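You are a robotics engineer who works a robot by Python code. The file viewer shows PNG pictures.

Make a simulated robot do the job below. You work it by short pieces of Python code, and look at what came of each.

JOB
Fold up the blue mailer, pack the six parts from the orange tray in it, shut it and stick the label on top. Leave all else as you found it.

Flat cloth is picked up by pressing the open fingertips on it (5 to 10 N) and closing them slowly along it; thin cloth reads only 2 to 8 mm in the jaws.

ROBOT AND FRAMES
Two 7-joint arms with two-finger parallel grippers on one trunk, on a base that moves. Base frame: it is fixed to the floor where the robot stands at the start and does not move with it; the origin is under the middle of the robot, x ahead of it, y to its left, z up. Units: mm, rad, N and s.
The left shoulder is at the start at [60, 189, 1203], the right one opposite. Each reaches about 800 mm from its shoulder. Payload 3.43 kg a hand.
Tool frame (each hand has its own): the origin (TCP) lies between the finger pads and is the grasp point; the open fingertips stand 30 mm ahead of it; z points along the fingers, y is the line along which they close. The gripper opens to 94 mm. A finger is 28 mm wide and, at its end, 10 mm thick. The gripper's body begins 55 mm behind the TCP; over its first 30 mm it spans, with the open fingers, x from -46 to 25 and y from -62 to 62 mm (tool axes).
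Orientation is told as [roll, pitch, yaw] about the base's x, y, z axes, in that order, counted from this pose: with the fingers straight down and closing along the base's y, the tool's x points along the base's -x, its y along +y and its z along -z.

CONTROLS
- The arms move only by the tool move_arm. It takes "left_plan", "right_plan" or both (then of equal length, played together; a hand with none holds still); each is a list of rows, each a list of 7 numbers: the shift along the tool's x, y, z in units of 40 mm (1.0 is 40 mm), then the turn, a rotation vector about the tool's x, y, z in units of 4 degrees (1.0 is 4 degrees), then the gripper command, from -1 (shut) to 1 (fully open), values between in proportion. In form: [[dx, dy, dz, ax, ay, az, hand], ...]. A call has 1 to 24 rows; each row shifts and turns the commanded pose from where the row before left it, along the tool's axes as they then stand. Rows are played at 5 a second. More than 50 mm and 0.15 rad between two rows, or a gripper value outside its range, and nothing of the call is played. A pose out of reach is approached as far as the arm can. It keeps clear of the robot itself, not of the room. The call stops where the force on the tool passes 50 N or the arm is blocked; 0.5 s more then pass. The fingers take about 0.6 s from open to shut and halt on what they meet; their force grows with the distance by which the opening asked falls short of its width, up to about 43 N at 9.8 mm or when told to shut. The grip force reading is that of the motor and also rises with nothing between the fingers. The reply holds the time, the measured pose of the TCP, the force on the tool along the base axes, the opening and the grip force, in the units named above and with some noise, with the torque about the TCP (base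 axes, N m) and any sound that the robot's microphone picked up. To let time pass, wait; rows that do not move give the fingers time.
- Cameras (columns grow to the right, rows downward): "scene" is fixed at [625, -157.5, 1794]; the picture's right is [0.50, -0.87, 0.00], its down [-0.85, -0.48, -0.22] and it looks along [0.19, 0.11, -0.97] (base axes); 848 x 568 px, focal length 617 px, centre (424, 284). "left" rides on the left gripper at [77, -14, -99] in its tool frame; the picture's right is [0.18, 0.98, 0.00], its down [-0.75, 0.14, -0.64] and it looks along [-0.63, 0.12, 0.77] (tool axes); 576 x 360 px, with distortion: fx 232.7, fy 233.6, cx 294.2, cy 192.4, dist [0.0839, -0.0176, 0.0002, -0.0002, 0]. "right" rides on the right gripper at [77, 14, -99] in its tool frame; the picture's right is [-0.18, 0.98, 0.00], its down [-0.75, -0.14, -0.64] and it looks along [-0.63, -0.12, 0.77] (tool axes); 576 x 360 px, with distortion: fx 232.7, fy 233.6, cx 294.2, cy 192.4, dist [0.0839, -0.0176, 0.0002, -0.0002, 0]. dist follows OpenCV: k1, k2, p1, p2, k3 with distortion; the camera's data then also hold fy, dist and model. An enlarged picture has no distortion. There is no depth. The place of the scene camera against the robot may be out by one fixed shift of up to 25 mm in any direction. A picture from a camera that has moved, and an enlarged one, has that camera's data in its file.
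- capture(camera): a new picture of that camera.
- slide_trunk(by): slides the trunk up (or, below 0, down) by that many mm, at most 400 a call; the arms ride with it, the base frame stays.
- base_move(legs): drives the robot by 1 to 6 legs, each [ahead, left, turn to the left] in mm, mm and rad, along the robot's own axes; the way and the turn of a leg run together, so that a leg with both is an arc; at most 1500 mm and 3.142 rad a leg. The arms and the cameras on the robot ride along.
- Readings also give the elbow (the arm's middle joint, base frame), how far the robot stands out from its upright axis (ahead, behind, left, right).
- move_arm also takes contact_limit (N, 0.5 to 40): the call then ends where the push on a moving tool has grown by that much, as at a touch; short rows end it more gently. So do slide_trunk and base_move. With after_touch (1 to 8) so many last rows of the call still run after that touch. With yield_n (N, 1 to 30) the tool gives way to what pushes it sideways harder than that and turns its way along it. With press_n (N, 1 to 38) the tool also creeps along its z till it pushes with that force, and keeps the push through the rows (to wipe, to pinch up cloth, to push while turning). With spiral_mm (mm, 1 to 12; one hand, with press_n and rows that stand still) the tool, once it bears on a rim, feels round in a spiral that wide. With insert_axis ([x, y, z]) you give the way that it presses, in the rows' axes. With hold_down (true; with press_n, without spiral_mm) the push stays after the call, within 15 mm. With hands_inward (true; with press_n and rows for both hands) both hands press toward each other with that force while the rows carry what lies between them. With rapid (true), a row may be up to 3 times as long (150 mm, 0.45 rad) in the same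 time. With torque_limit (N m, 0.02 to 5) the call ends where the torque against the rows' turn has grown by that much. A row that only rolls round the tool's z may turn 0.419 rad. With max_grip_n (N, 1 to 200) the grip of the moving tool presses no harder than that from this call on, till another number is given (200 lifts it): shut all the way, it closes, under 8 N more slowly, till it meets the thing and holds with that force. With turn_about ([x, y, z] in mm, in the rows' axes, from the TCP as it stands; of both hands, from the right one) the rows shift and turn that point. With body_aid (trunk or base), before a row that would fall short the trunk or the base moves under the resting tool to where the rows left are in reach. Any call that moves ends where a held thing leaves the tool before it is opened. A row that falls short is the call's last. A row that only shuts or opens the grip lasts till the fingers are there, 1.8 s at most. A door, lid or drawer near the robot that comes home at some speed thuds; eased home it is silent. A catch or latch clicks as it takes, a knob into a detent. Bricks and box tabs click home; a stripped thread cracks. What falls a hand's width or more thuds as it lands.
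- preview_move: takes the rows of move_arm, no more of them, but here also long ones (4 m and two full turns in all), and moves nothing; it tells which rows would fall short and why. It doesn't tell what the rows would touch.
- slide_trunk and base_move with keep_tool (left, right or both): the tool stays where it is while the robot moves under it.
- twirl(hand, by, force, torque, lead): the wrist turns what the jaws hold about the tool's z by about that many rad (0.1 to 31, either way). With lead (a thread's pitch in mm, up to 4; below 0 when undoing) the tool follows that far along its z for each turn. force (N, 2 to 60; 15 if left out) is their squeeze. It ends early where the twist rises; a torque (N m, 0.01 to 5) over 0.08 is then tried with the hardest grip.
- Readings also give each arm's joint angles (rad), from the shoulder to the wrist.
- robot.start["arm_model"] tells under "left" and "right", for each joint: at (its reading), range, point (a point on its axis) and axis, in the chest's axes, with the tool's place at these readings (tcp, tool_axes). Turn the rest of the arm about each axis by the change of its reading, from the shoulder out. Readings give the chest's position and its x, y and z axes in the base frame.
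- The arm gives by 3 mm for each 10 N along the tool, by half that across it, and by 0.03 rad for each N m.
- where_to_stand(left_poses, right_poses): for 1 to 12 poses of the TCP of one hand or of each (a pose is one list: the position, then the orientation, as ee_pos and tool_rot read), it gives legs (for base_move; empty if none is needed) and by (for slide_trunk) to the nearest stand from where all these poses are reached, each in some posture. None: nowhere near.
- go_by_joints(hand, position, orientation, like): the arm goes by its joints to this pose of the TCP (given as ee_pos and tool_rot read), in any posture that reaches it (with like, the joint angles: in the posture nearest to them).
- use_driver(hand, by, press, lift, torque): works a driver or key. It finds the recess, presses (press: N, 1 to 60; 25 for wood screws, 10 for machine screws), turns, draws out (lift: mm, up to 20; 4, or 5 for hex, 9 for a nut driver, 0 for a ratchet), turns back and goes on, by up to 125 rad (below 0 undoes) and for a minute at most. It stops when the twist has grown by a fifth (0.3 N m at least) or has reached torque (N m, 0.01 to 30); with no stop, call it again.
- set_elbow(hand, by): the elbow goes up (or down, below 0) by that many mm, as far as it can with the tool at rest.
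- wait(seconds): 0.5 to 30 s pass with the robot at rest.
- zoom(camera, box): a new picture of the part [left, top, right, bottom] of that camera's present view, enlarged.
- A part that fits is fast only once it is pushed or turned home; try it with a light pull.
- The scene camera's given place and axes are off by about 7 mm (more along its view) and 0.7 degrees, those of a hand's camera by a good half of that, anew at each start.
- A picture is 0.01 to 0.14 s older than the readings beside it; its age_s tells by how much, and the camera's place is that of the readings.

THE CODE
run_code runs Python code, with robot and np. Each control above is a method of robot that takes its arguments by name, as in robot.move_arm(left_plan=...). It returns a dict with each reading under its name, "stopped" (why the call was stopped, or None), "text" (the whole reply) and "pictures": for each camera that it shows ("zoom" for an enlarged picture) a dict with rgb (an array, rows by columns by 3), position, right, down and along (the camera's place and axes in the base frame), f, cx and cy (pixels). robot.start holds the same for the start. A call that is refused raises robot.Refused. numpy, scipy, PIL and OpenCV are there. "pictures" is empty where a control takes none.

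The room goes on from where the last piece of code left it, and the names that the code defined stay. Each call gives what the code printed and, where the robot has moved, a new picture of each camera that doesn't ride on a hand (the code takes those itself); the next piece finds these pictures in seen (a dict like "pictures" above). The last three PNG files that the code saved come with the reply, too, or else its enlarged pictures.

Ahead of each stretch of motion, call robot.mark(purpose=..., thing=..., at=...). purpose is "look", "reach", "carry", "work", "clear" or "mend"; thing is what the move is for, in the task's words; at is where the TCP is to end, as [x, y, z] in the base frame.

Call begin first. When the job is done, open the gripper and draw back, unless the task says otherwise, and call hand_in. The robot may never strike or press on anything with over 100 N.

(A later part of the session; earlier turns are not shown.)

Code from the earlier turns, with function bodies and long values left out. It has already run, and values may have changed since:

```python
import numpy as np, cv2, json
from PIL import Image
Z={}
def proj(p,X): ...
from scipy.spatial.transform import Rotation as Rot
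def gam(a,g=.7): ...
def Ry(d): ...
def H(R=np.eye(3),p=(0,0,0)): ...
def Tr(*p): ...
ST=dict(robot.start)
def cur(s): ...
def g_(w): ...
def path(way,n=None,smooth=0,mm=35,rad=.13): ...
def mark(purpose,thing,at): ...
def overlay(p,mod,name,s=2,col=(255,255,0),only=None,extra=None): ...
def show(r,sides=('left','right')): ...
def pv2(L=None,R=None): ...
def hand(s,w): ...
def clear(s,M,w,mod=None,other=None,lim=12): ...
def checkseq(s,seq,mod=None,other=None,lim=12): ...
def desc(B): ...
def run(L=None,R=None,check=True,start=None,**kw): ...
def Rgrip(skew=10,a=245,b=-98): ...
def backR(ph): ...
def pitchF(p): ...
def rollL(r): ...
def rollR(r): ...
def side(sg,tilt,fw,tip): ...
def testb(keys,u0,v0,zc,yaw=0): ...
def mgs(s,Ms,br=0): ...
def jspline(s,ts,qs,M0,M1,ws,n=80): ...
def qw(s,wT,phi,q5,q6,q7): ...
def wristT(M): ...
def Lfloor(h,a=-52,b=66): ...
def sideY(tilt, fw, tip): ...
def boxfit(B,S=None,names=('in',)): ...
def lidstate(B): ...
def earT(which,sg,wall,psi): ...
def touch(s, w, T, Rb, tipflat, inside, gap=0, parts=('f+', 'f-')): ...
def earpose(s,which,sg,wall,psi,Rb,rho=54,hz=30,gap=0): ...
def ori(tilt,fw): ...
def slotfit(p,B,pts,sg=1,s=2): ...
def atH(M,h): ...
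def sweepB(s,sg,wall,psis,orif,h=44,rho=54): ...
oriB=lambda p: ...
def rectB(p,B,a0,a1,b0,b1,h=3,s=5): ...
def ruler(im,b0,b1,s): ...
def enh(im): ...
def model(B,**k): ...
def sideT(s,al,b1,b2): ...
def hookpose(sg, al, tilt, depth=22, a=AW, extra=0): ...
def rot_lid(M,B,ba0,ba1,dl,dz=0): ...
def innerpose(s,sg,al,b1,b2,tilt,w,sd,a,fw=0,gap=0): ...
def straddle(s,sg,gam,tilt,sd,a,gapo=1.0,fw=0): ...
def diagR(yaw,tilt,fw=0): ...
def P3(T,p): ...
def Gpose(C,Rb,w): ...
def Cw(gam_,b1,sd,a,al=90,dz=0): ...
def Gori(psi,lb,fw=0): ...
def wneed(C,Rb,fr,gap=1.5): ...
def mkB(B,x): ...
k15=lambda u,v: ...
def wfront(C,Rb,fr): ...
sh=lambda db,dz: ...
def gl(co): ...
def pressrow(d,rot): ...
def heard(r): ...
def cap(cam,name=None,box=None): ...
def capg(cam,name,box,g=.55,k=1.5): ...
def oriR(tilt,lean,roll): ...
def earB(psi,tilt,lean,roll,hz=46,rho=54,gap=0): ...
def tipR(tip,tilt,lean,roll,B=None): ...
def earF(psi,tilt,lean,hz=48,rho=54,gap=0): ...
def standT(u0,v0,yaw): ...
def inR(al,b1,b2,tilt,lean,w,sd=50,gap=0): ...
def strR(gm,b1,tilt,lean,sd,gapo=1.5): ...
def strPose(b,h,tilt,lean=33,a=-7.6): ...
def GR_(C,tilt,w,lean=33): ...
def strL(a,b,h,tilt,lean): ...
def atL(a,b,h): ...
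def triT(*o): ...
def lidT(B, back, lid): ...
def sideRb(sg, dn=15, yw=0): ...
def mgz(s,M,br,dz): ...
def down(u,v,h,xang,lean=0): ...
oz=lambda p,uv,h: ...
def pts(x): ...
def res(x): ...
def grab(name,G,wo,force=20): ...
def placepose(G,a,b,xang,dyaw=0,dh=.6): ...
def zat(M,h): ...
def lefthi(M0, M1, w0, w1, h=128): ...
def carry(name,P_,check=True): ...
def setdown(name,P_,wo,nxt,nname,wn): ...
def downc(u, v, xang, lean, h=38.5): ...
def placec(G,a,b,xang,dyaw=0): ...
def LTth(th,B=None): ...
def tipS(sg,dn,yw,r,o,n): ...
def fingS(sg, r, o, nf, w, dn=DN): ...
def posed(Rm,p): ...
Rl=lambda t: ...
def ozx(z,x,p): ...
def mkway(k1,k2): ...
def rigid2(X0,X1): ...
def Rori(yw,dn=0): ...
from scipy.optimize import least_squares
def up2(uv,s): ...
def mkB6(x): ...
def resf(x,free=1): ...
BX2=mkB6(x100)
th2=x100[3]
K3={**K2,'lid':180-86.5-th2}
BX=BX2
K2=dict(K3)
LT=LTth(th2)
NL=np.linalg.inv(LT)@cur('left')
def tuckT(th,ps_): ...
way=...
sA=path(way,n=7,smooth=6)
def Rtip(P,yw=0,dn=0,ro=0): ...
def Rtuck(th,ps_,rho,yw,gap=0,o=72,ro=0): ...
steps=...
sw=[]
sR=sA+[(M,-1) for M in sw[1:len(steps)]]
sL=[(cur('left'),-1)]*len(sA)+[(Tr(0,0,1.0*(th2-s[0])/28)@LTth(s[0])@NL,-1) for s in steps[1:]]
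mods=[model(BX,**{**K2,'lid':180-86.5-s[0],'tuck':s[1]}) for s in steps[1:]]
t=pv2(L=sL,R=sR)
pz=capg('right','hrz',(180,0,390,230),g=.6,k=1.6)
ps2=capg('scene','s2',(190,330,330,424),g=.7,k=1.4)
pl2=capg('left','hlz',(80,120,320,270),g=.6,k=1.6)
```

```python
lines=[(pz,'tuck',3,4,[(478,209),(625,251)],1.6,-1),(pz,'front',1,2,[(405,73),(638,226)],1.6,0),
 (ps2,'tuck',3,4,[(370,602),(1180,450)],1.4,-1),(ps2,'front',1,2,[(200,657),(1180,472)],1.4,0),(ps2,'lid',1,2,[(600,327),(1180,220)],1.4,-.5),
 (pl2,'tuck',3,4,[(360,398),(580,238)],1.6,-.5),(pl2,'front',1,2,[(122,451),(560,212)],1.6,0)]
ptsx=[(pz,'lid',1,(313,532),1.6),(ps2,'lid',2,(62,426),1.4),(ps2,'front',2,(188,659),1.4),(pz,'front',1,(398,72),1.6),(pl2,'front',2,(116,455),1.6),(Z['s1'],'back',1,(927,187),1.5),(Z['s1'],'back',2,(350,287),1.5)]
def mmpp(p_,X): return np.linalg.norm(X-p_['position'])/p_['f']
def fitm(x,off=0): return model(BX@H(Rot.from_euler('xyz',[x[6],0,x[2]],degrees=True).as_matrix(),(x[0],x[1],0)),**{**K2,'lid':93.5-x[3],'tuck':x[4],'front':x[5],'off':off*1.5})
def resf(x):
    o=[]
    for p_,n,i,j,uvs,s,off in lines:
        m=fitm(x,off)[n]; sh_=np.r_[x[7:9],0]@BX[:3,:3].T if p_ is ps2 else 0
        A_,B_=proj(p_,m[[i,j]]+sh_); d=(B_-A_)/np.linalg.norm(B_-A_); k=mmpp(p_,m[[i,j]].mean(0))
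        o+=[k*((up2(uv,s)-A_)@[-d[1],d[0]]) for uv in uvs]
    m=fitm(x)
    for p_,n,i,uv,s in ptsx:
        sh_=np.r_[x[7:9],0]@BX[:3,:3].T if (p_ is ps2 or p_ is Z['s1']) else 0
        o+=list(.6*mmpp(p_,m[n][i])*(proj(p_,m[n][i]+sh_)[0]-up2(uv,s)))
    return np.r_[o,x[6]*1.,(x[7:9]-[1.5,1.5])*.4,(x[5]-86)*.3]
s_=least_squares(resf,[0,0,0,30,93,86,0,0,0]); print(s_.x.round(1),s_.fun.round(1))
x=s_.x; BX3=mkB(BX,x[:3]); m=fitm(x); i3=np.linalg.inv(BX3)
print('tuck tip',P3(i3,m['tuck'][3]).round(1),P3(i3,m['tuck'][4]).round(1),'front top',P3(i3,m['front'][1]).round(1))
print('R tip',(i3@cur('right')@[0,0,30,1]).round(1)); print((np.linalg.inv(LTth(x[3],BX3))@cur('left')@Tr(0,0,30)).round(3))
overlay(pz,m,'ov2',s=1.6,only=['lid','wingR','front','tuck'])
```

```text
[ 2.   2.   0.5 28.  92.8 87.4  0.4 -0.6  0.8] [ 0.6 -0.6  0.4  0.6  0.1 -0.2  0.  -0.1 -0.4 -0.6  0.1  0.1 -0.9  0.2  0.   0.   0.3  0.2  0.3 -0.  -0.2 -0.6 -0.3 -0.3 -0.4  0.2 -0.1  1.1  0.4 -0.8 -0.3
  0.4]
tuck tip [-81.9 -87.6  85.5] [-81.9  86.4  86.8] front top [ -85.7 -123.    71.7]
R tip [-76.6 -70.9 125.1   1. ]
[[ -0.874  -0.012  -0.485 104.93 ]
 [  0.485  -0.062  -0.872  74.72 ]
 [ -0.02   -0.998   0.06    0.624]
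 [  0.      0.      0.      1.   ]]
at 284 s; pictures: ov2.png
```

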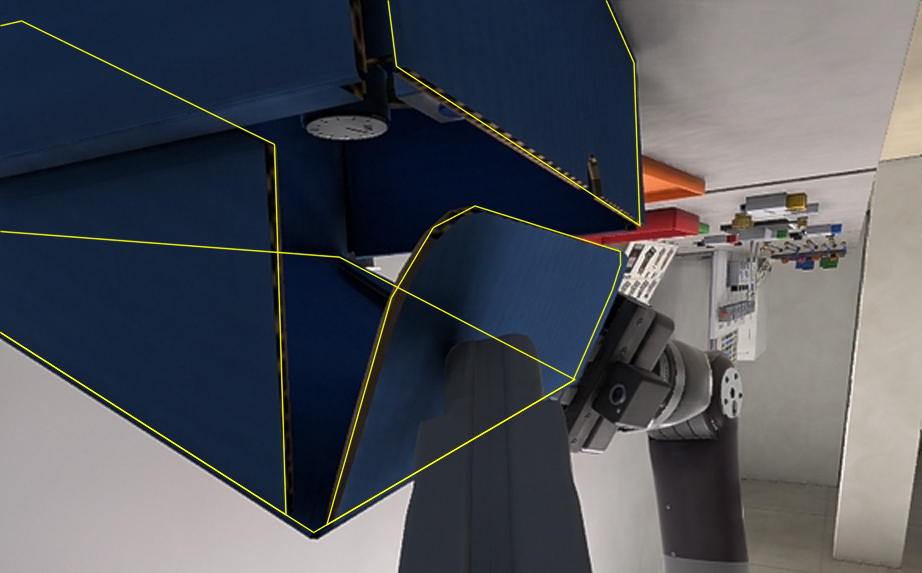

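```python
BX=BX3; th3=x[3]; K2.update(lid=93.5-th3,tuck=x[4],front=87.2)
T=tuckT(th3,x[4]); hd=hand('right',0); P_=np.vstack([hd['f+'],hd['f-']]); N=np.linalg.inv(T)@cur('right'); F=P_@N[:3,:3].T+N[:3,3]; ok=(F[:,0]>0)&(F[:,0]<67)&(np.abs(F[:,1])<110)
g0=-F[ok,2].max()-1.0; print('model gap now',g0,'tip rho',(N@[0,0,30,1]).round(1))
NL=np.linalg.inv(LTth(th3))@cur('left')
steps=[(27.5,97,33),(26.5,101,32),(24.5,101,31),(22,100.5,30),(19.5,100,28.5)]
sR=[(Rtuck(th,ps_,rho,15.5,gap=g0,ro=15)[0],-1) for th,ps_,rho in steps]
sL=[(Tr(0,0,.5*(th3-s[0])/8)@LTth(s[0])@NL,-1) for s in steps]
for (M,_),s in zip(sR,steps): print((np.linalg.inv(BX)@M@[0,0,30,1])[:3].round(1),(np.linalg.inv(BX)@tuckT(*s[:2])@[67.8,0,0,1])[[0,2]].round(0))
mm_=model(BX,**{**K2,'lid':93.5-19.5,'tuck':100})
print(clear('right',sR[-1][0],0,{k:v for k,v in mm_.items() if k!='tuck'},lim=16),clear('left',sL[-1][0],9,{k:v for k,v in mm_.items() if k not in('lid','wingL')},lim=20))
t=pv2(L=sL,R=sR); print(t)
if 'every row' in t:
    mark('work','tuck flap of the lid',sR[-1][0])
    r=run(L=sL,R=sR,check=False); heard(r)
    K2['lid']=93.5-19.5; K2['tuck']=100
    p=cap('scene','s1',(130,210,430,450)); 
    pz=capg('right','hrz',(150,0,420,260),g=.6,k=1.6)
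    pl2=capg('left','hlz',(80,100,340,270),g=.6,k=1.6)
    overlay(p,model(BX,**K2),'ov',s=1.5,only=['lid','front','back','tuck','sp'])
```

```text
model gap now -2.4016113528836343 tip rho [ 30.3 -70.9 -11.8   1. ]
[-75.7 -72.  119.3] [-77.  83.]
[-73.6 -72.  115.8] [-73.  79.]
[-74.5 -72.  111.1] [-73.  73.]
[-75.7 -72.  105.1] [-73.  66.]
[-76.6 -72.   99.5] [-74.  59.]
{'f+/front': 13.0, 'f-/lid': 10.7} {'f+/tuck': 16.3, 'f-/tuck': 12.5}
every row is in reach
t 285.6 stopped None ["left joints allow a turn about the tool's z of: [1.745, -4.538]", "right joints allow a turn about the tool's z of: [3.316, -2.967]", 'stops so far: 2, the hardest at 67 N']
left T [163.8 182.  114.9] err [-0.2 -0.9  0.2] 0.9deg F [2.2 0.8 0.9] M [ 0.36 -0.11  0.3 ] w 8.7 40.8 q [ 0.29  0.32  1.46  1.32 -1.34 -1.34 -1.24]
right T [ 73.3  -6.  113.7] err [-1.7 -1.1  2.2] 0.3deg F [-2.8 -0.1  4.4] M [ 0.07 -0.02  0.06] w 0.0 32.9 q [ 0.44  0.42  1.09  1.66 -1.7  -1.16 -0.17]
at 286 s; pictures: scene, hrz.png, hlz.png, ov.png
```

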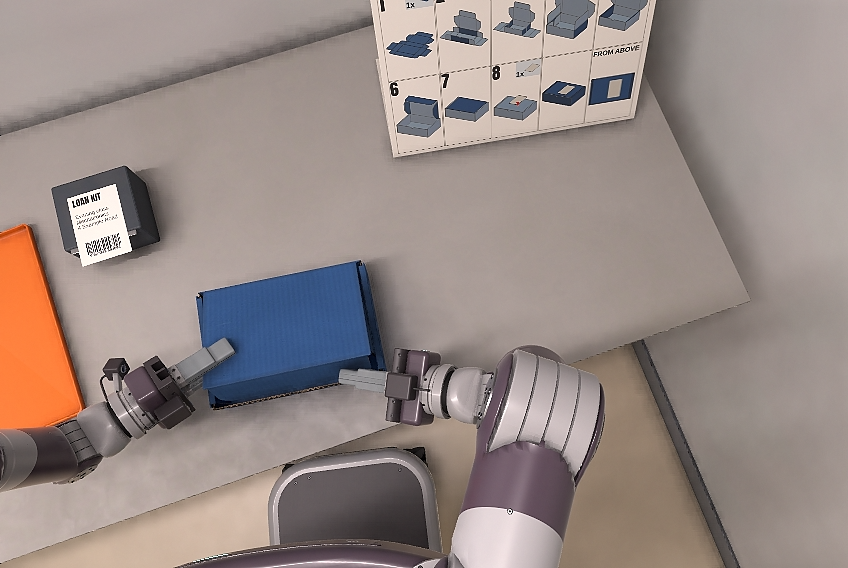

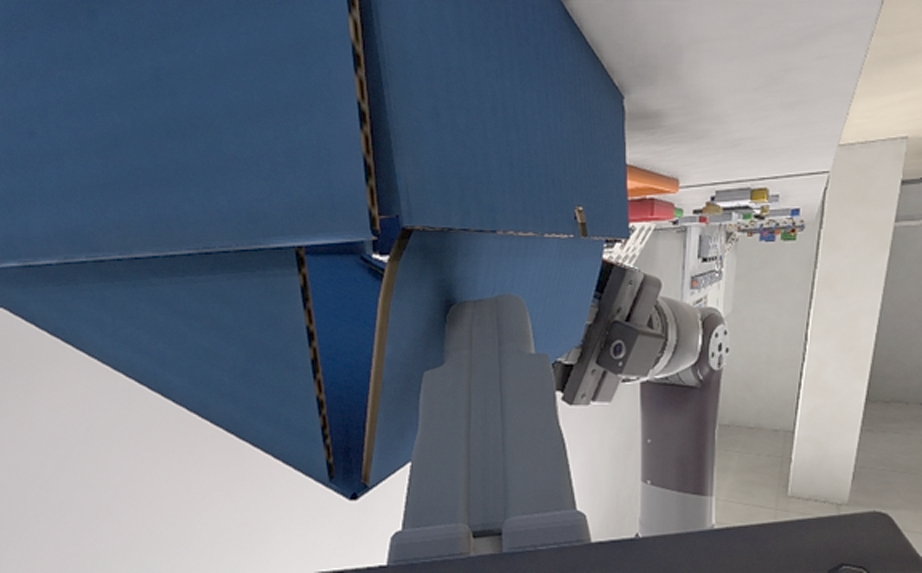

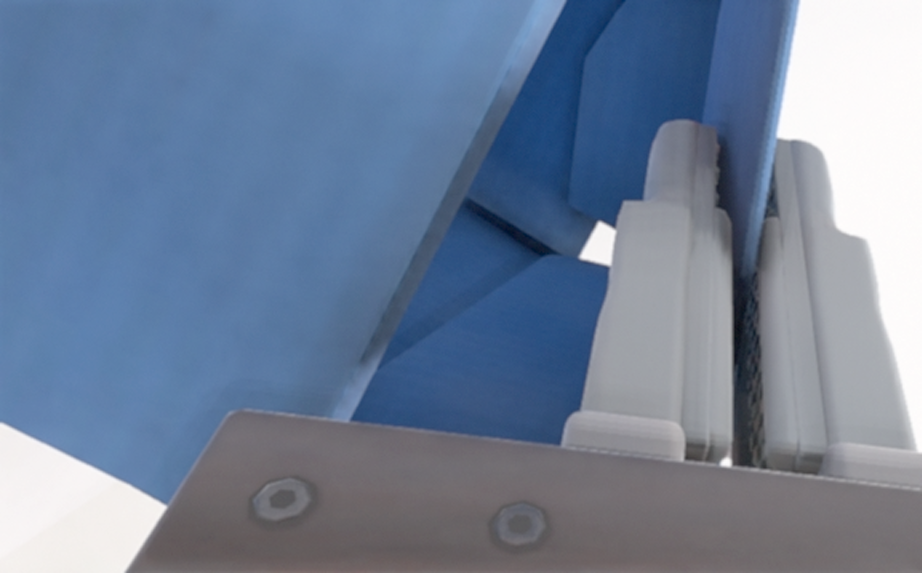

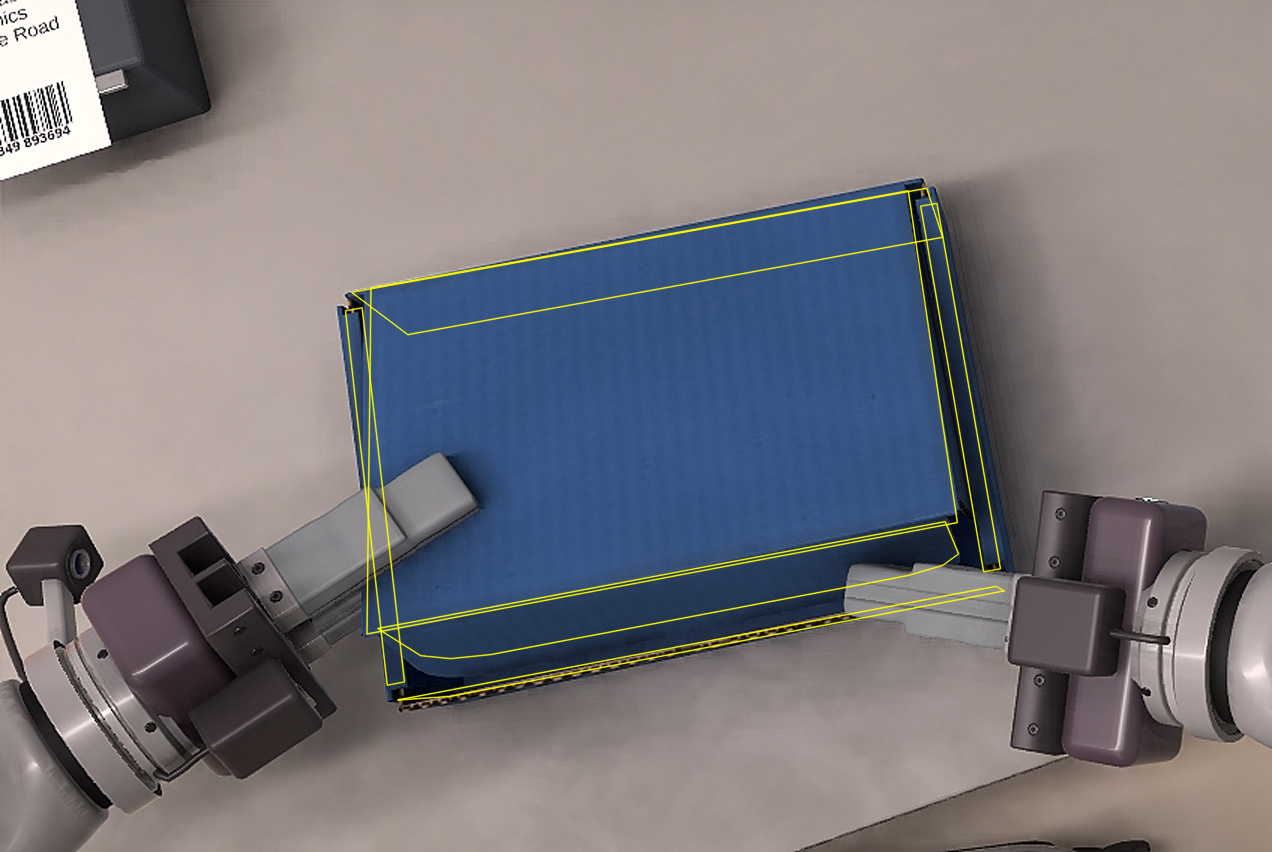

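```python
ps=Z['s1']
def fit3(obs,B,k,x0=(0,0,0)):
    def rs(x):
        m=model(mkB(B,x),**{**k,'off':0}); return np.concatenate([proj(ps,m[n][i])[0]-up2(uv,1.5) for n,i,uv in obs])
    s_=least_squares(rs,x0); return s_.x,np.abs(s_.fun).max()
xa,e=fit3([('back',1,(927,187)),('back',2,(350,287)),('front',2,(393,704))],BX,K2); xb,e2=fit3([('back',1,(921,181)),('back',2,(347,294)),('front',2,(401,709))],BX,K2)
print(xa.round(1),xb.round(1),e,e2); BX=mkB(BX,xb-xa); print(desc(BX))
def Rlidtop(th,r_,b,yw,dn,ro,gap=0):
    T=LTth(th); M=Rtip(P3(T,(r_,b,0)),yw,dn,ro); N=np.linalg.inv(T)@M; F=P_@N[:3,:3].T+N[:3,3]
    return Tr(*(T[:3,2]*(-F[:,2].max()-1.5+2.0-gap)))@M
Rtop=Rlidtop(19.5,130,-25,15,27,5,gap=0); print((np.linalg.inv(BX)@Rtop@Tr(0,0,30)).round(2))
way=[(cur('right'),0),(Rtip(P3(BX,(-90,-70,114)),15.5,3,14),0),(Rtip(P3(BX,(-84,-55,148)),15,12,11),0),(Rlidtop(19.5,136,-32,15,23,7,gap=14),0),(Rtop,0)]
sR=path(way,n=7,smooth=5)
K2['tuck']=91; mm_=model(BX,**K2); checkseq('right',sR,mm_,other=('left',cur('left'),9),lim=8)
L0=cur('left')
Lout=L0@Tr(0,0,-95)
sL=[(L0,-1)]*7+[(L0,g_(19)),(L0@Tr(0,0,-12),g_(19)),(L0@Tr(0,0,-30),g_(19)),(L0@Tr(0,0,-48),g_(19)),(L0@Tr(0,0,-68),g_(19))]
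checkseq('left',sL[7:],{k:v for k,v in mm_.items() if k not in('lid','wingL')},lim=14)
print(pv2(L=sL,R=sR+[sR[-1]]*5))
print(mgs('right',[Rlidtop(th,130,-25,15,27,5) for th in(19,10,0)],-1), wristT(sL[-1][0]), (np.linalg.inv(BX)@sL[-1][0]@Tr(0,0,30))[:3,3])
```

```text
[-0.3  0.8 -0.4] [-0.   0.3  1. ] 1.8672650940185918 1.4988391569634132
(array([174.8,  78.9,  -0. ]), array([-0. ,  0. , -6.9]))
[[ -0.3   -0.93   0.22 -31.71]
 [ -0.75   0.37   0.56 -25.  ]
 [ -0.6    0.    -0.8  127.72]
 [  0.     0.     0.     1.  ]]
right 6 {'f+/lid': 0.4, 'f-/lid': 3.5}
every row is in reach
[0.59, 0.63, 0.66] [ 79.965 434.826 174.66 ] [-39.027 134.62  123.197]
at 286 s; pictures: scene
```

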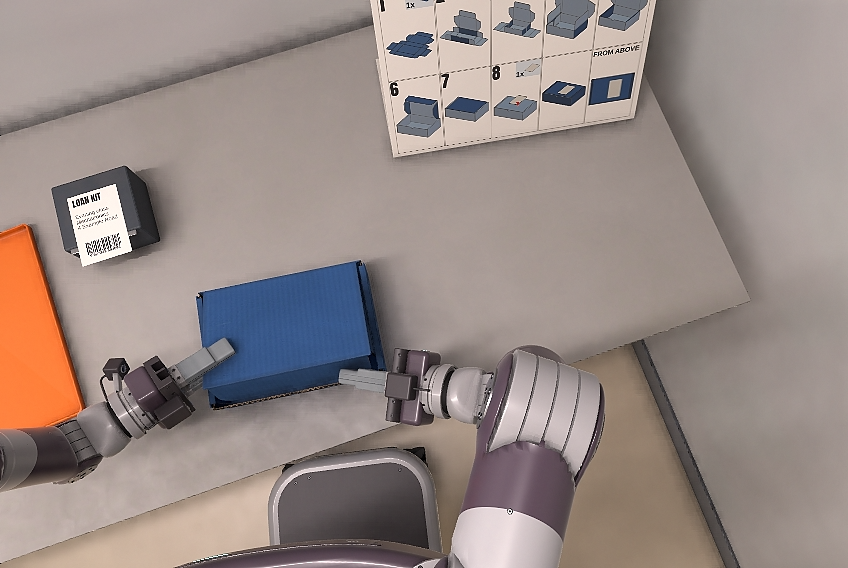

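```python
sL[-1]=(L0@Tr(0,0,-72),g_(19))
mark('work','lid of the blue mailer',Rtop)
r=run(R=sR,check=False); heard(r); show(r,['left'])
FR=np.linalg.norm(ST['right_force']); 
if not r['stopped'] and FR<12:
    L0=cur('left')
    sL=[(L0@Tr(0,0,-1),g_(19))]+[(L0@Tr(0,0,-d),g_(19)) for d in(12,30,50,72)]
    mark('clear','lid of the blue mailer',sL[-1][0])
    r=run(L=sL,check=False); heard(r); show(r,['right'])
p=cap('scene','s1',(130,210,430,450)); overlay(p,model(BX,**K2),'ov',s=1.5,only=['lid','front','back','tuck','sp'])
pl2=capg('left','hlz',(60,0,420,260),g=.6,k=1.6)
pz=capg('right','hrz',(60,0,500,260),g=.6,k=1.6)
```

```text
t 287.5 stopped None ["right joints allow a turn about the tool's z of: [2.618, -4.014]", 'stops so far: 2, the hardest at 67 N']
right T [132.   40.8 155.2] err [ 0.2 -1.3  3.4] 0.5deg F [-2.8 -3.5 11.8] M [-0.03  0.15  0.04] w 0.0 33.0 q [-0.04  0.21  0.73  1.9  -1.66 -0.6   0.52]
t 287.5 stopped None ["right joints allow a turn about the tool's z of: [2.618, -4.014]", 'stops so far: 2, the hardest at 67 N']
left T [164.2 183.4 116.3] err [0.2 0.5 1.6] 1.1deg F [3.3 1.7 0.8] M [ 0.19 -0.02  0.  ] w 8.7 41.5 q [ 0.29  0.33  1.46  1.31 -1.35 -1.34 -1.23]
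at 287 s; pictures: scene, ov.png, hlz.png, hrz.png
```

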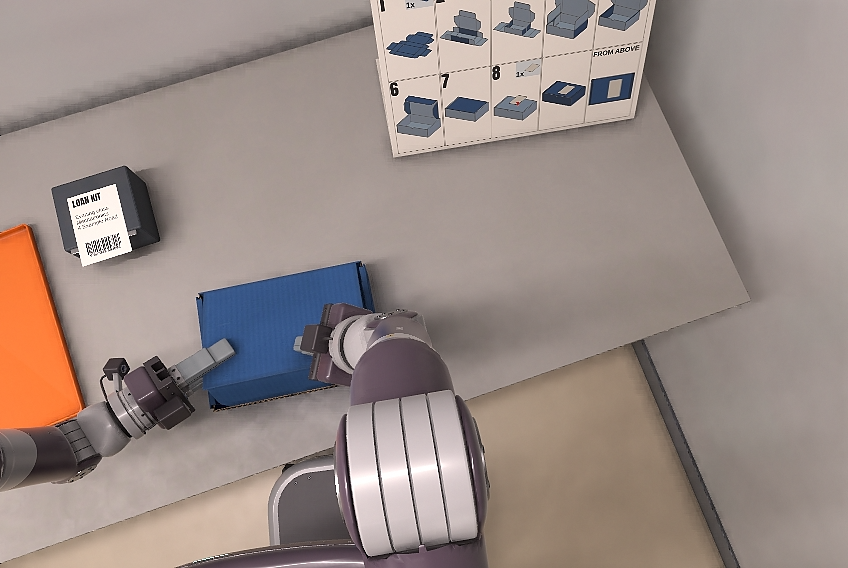

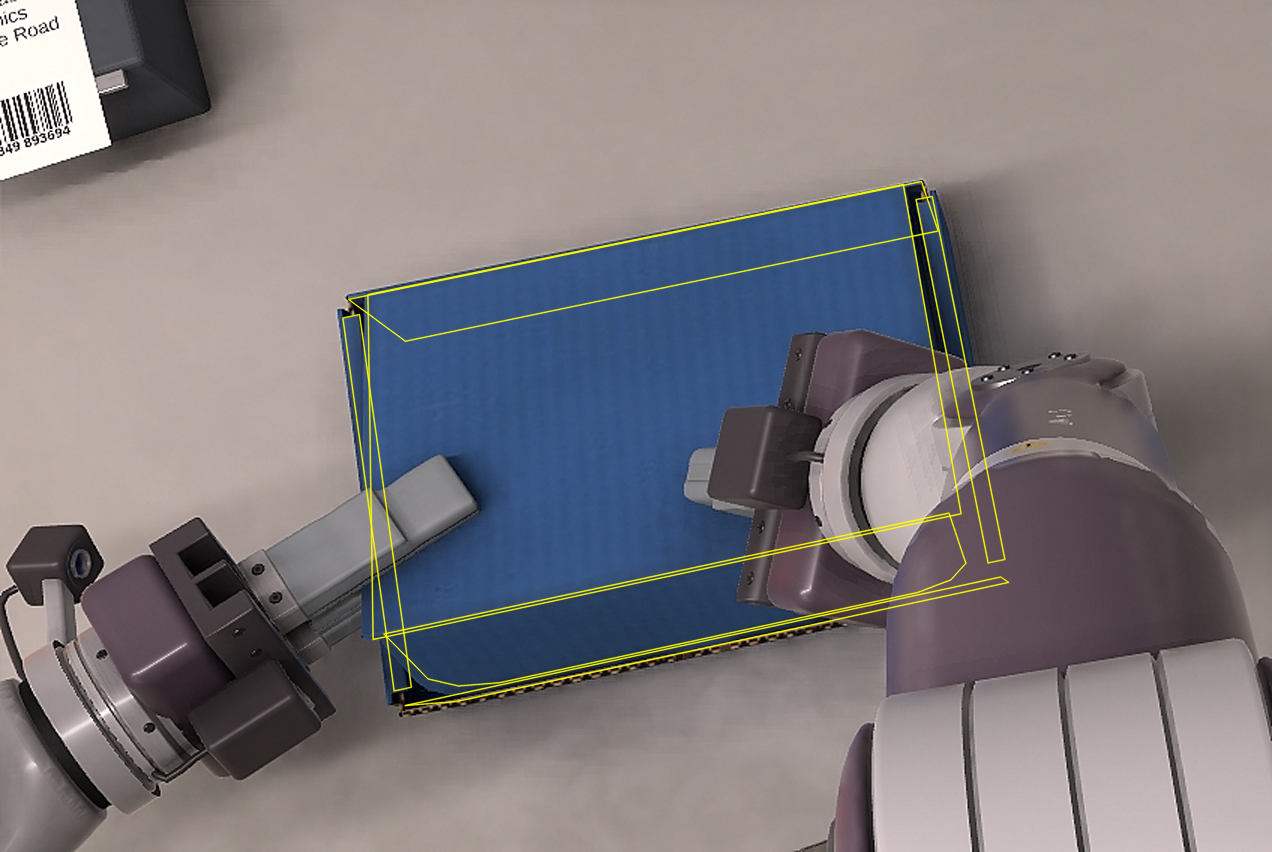

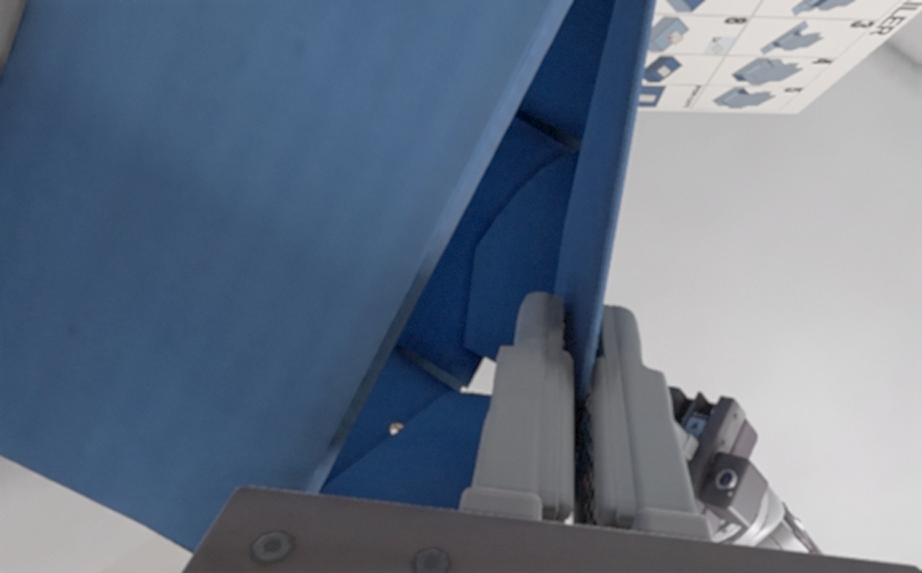

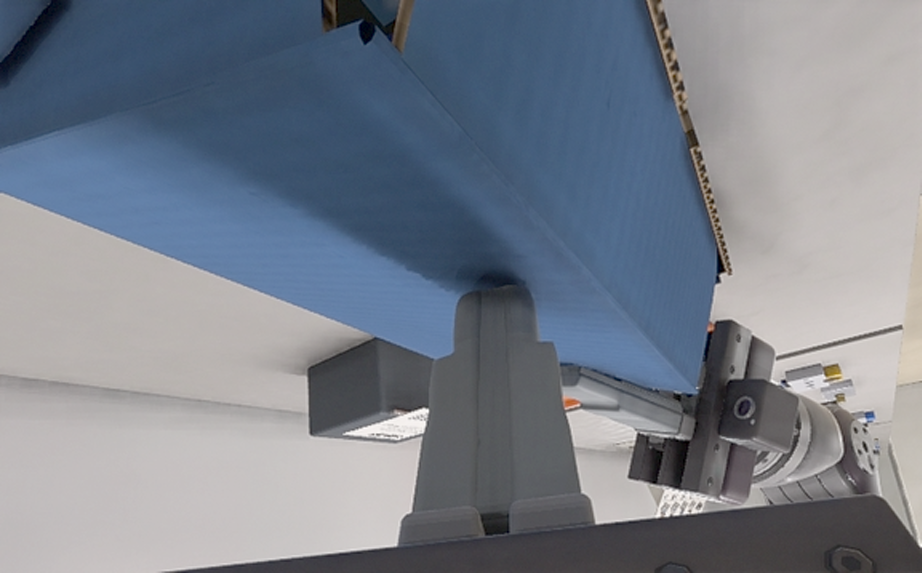

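```python
pl3=capg('left','hlz',(170,150,290,230),g=.45,k=1.6)
ps2=capg('scene','s2',(250,365,330,419),g=.6,k=1.3)
pz=capg('right','hrz',(330,0,480,150),g=.5,k=1.6)
```

```text
at 287 s; pictures: hlz.png, s2.png, hrz.png
```

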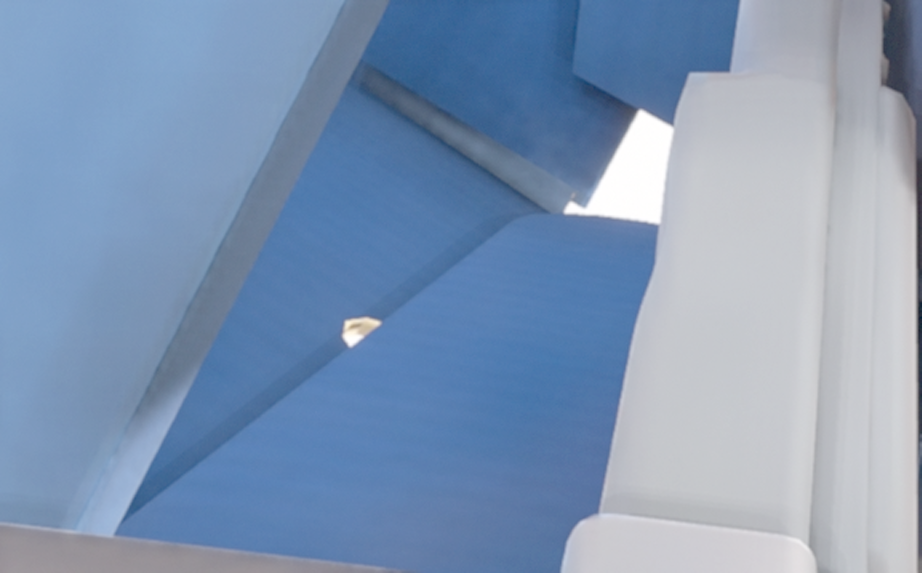

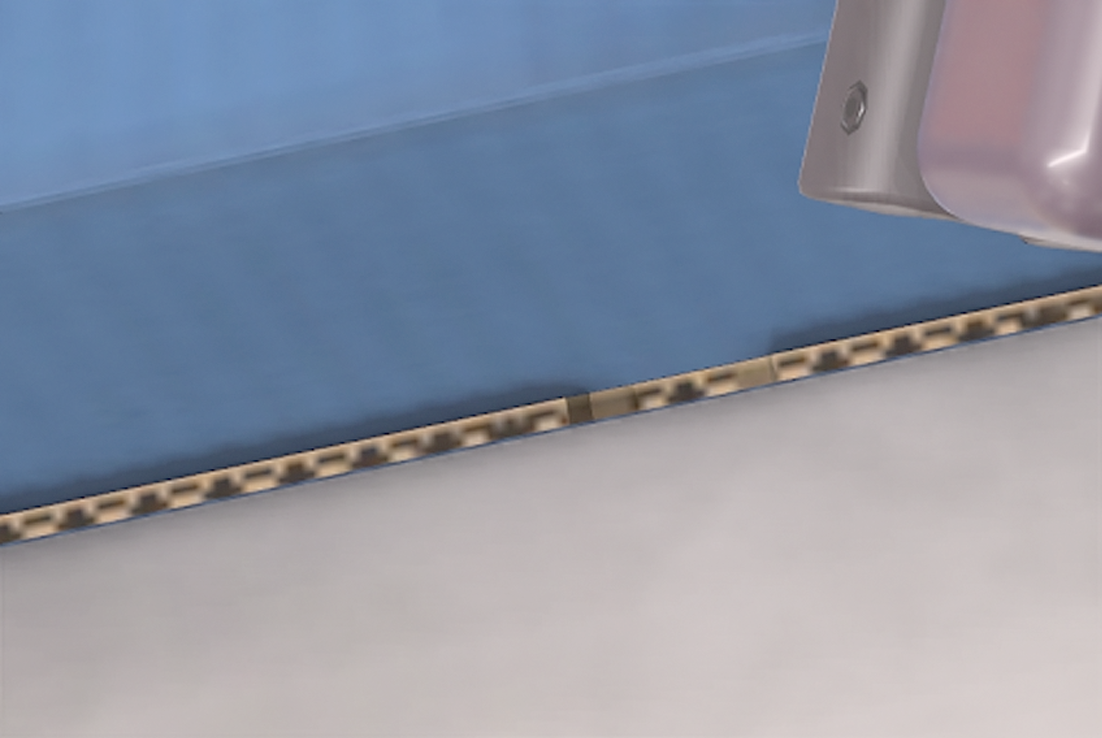

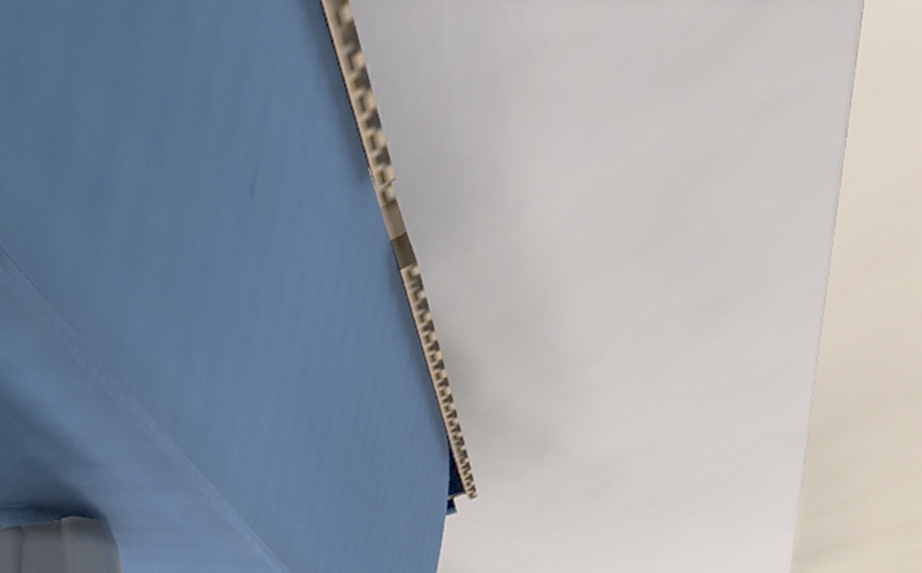

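```python
L0=cur('left')
sL=[(L0@Tr(0,0,-1),g_(19))]+[(L0@Tr(0,0,-d),g_(19)) for d in(12,30,50,72)]
mark('clear','lid of the blue mailer',sL[-1][0])
r=run(L=sL); heard(r); show(r,['right'])
p=cap('scene','s1',(130,210,430,450)); overlay(p,model(BX,**K2),'ov',s=1.5,only=['lid','front','back','tuck','sp'])
pl2=capg('left','hlz',(100,0,420,260),g=.6,k=1.6)
pz=capg('right','hrz',(60,0,500,260),g=.6,k=1.6)
```

```text
t 289.0 stopped None ["left joints allow a turn about the tool's z of: [1.745, -4.538]", 'stops so far: 2, the hardest at 67 N']
left T [140.6 248.3 130.8] err [-2.  -1.9 -1.3] 0.7deg F [ 0.8 -0.1 -0.7] M [-0.01 -0.02 -0.02] w 18.7 0.2 q [ 0.58  0.27  1.45  1.39 -1.64 -1.36 -1.24]
t 289.0 stopped None ["left joints allow a turn about the tool's z of: [1.745, -4.538]", 'stops so far: 2, the hardest at 67 N']
right T [132.8  41.7 153.2] err [ 1.  -0.3  1.4] 0.3deg F [-0.4 -0.6  4.7] M [ 0.07  0.01 -0.03] w 0.0 33.0 q [-0.04  0.21  0.74  1.89 -1.65 -0.6   0.51]
at 289 s; pictures: scene, ov.png, hlz.png, hrz.png
```

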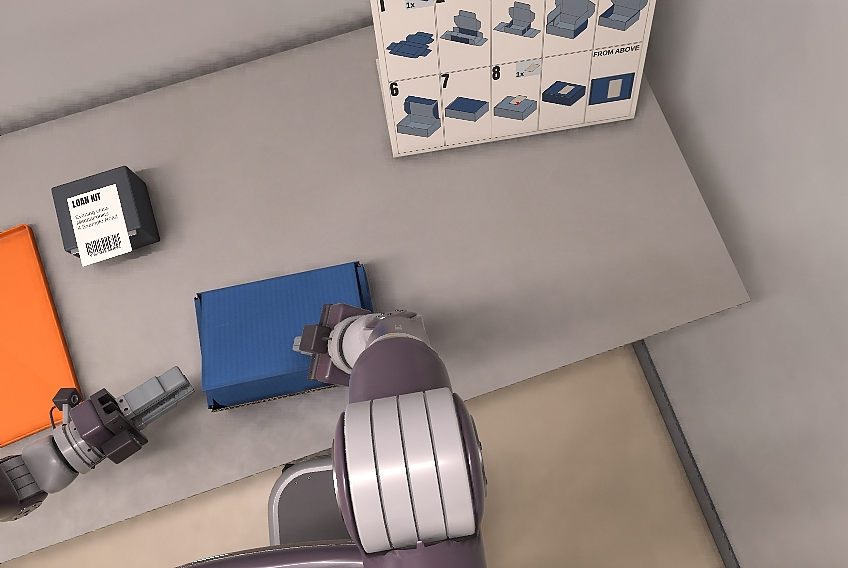

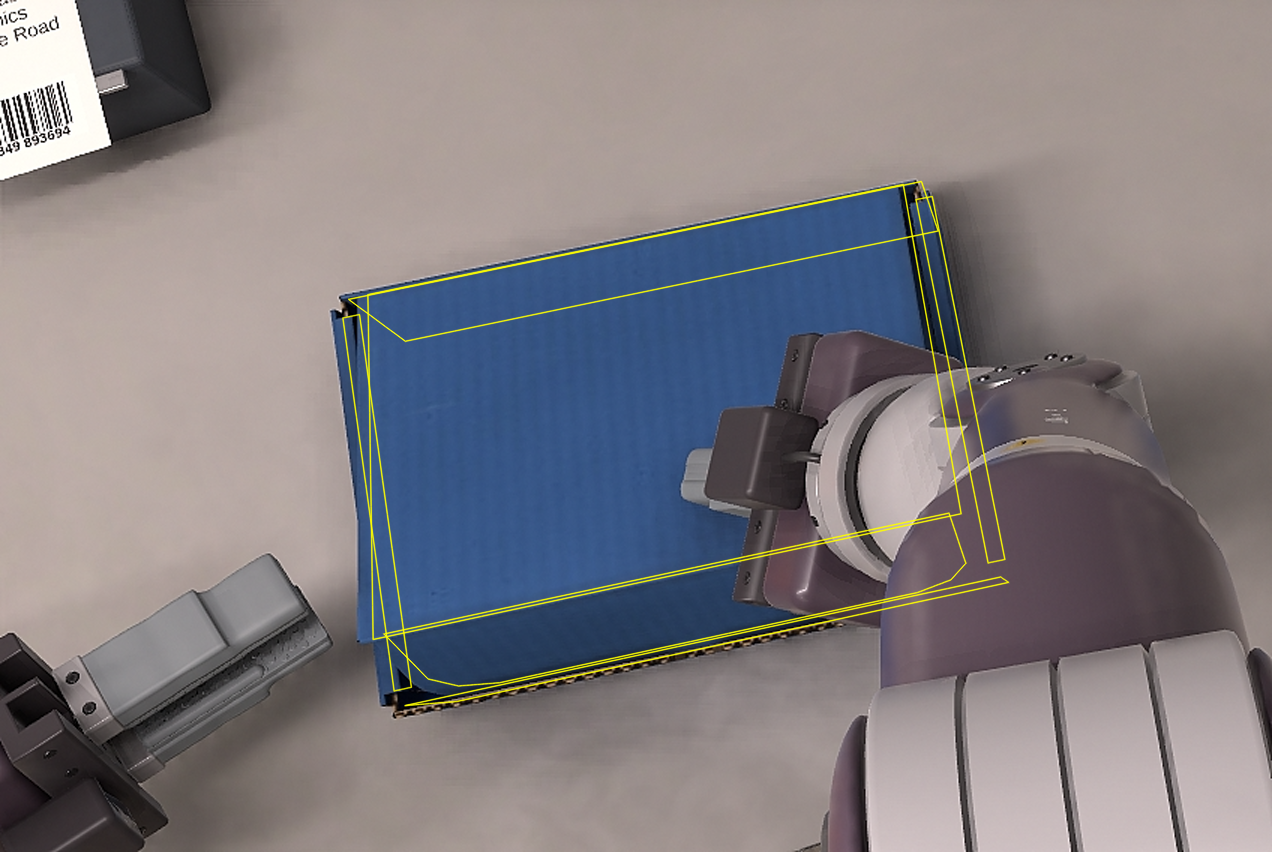

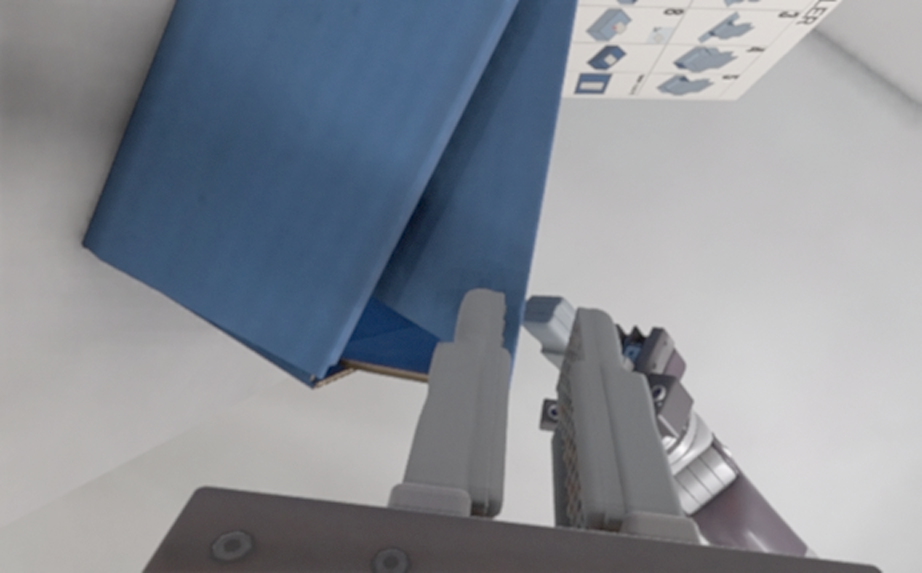

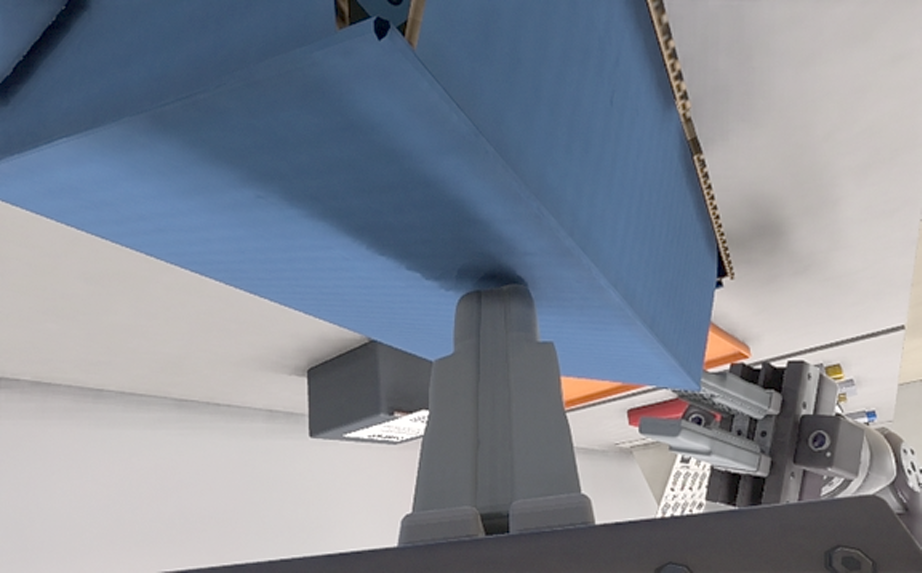

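```python
BX=mkB(BX,(-1,2.5,-.3))
R1_=cur('right'); tip=P3(R1_,(0,0,30)); q_=P3(np.linalg.inv(LTth(18.5)),tip); print(q_)
sR=[]
for th in np.linspace(18.5,-5,11)[1:]:
    P=P3(LTth(th),q_); sR.append((H(R1_[:3,:3],P-30*R1_[:3,2]),-1))
print((np.linalg.inv(BX)@sR[-1][0]@[0,0,30,1]).round(1), clear('right',sR[-1][0],0,{k:v for k,v in model(BX,**{**K2,'lid':93.5}).items() if k not in('lid','tuck')},lim=15))
mark('work','lid of the blue mailer',sR[-2][0])
r=run(R=sR,contact_limit=14); heard(r)
print((np.linalg.inv(BX)@cur('right')@[0,0,30,1]).round(1))
K2['lid']=93.5; K2['tuck']=84; K2['wingL']=89
p=cap('scene','s1',(130,210,430,450)); overlay(p,model(BX,**K2),'ov',s=1.5,only=['lid','front','back','sp'])
pl2=capg('left','hlz',(100,0,420,260),g=.6,k=1.6)
pz=capg('right','hrz',(60,0,500,260),g=.6,k=1.6)
```

```text
[128.065 -27.892 -16.139]
[-42.1 -27.9  78.1   1. ] {}
t 291.5 stopped None ["right joints allow a turn about the tool's z of: [2.967, -3.84]", 'stops so far: 2, the hardest at 67 N']
right T [120.1  42.6 102.9] err [-0.1 -0.7  0.7] 0.4deg F [ 1.   0.9 10.4] M [ 0.08 -0.02 -0.01] w 0.0 32.8 q [-0.04  0.27  0.91  1.79 -1.47 -0.61  0.28]
[-42.  -28.6  78.9   1. ]
at 292 s; pictures: scene, ov.png, hlz.png, hrz.png
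```

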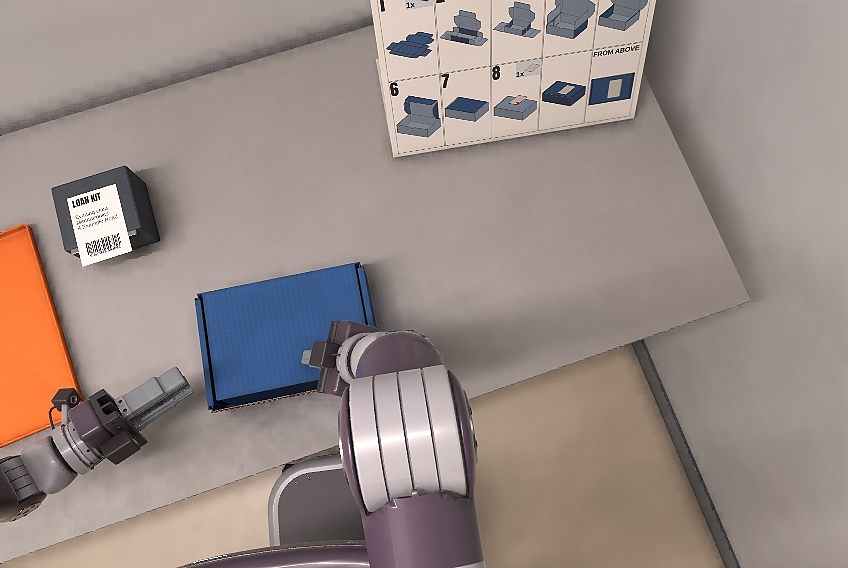

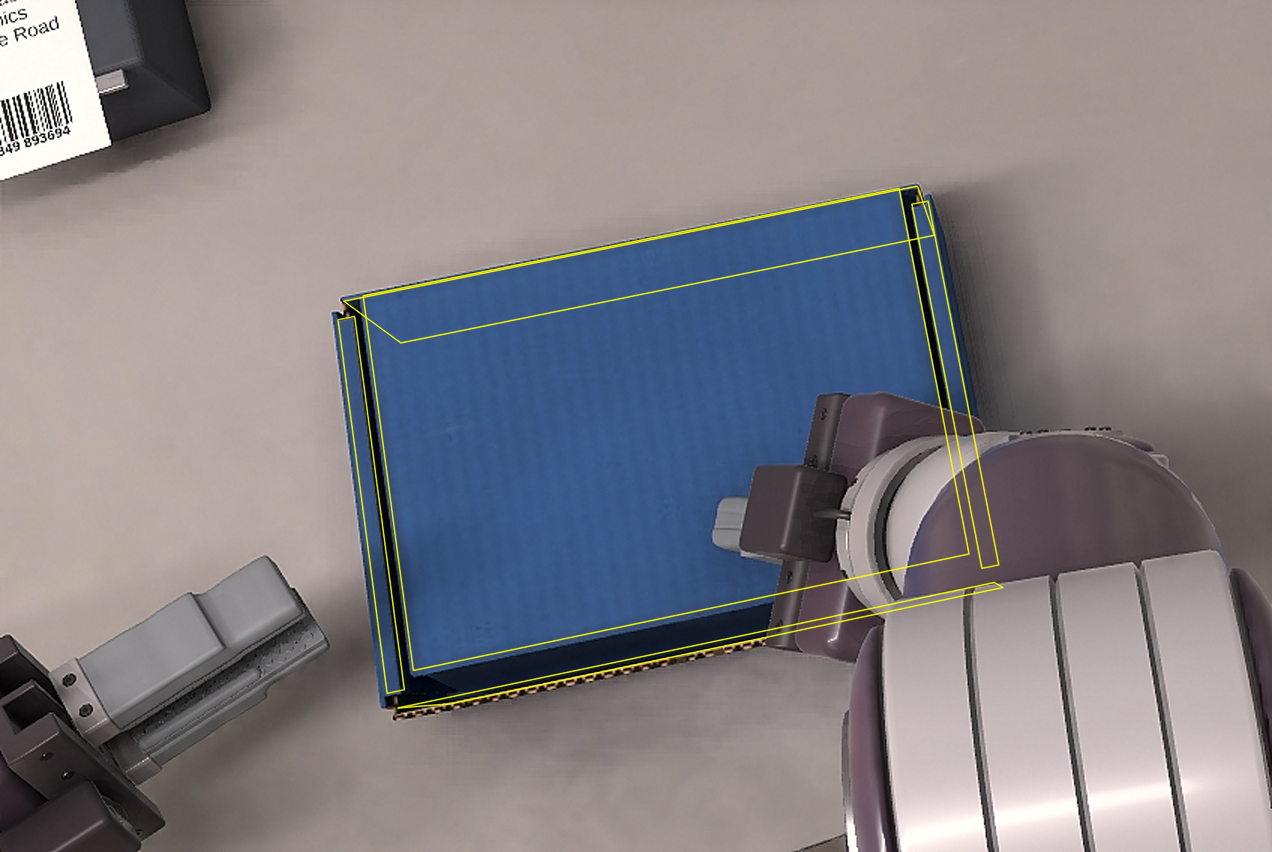

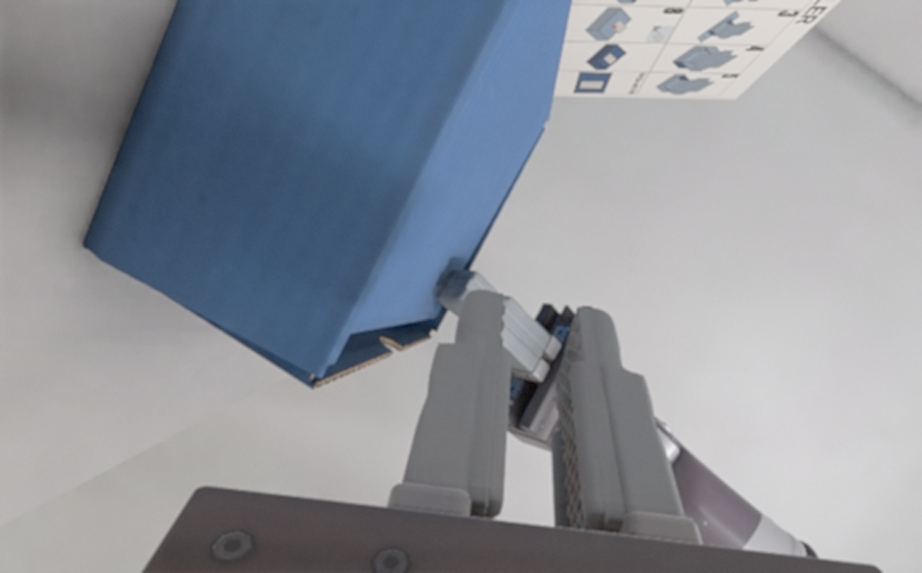

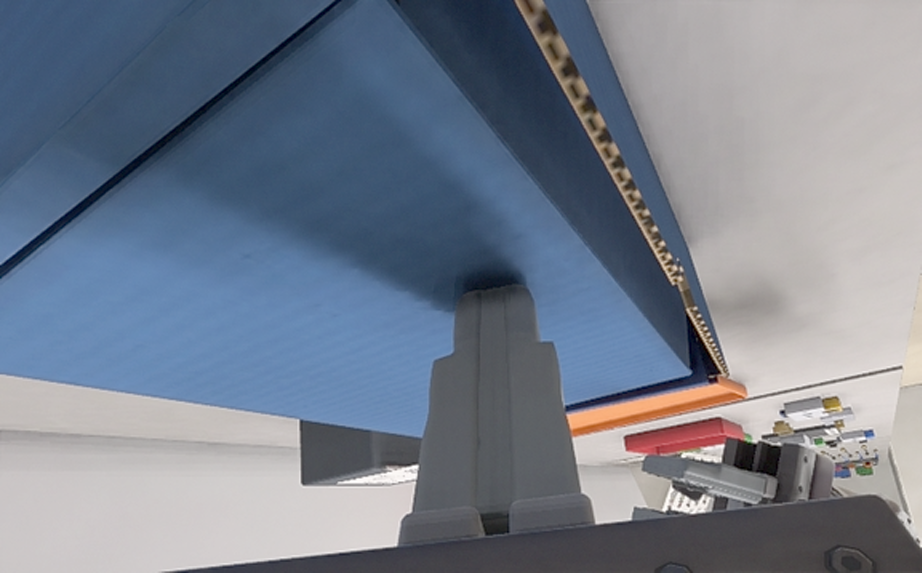

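```python
pd_=capg('scene','d1',(30,155,200,275),g=.7,k=1.3)
Image.fromarray(cv2.resize(gam(Z['h5']['rgb'],.7),None,fx=2,fy=2,interpolation=cv2.INTER_CUBIC)).save('h5b.png')
pr=cap('right','hr'); pl=cap('left','hl')
Image.fromarray(cv2.resize(gam(Z['h3']['rgb'],.7),None,fx=2,fy=2,interpolation=cv2.INTER_CUBIC)).save('h3b.png')
import os
for n in('d1','h5b','h3b'): Image.open(n+'.png').save(n+'_.png')
```

```text
at 292 s; pictures: d1_.png, h5b_.png, h3b_.png
```

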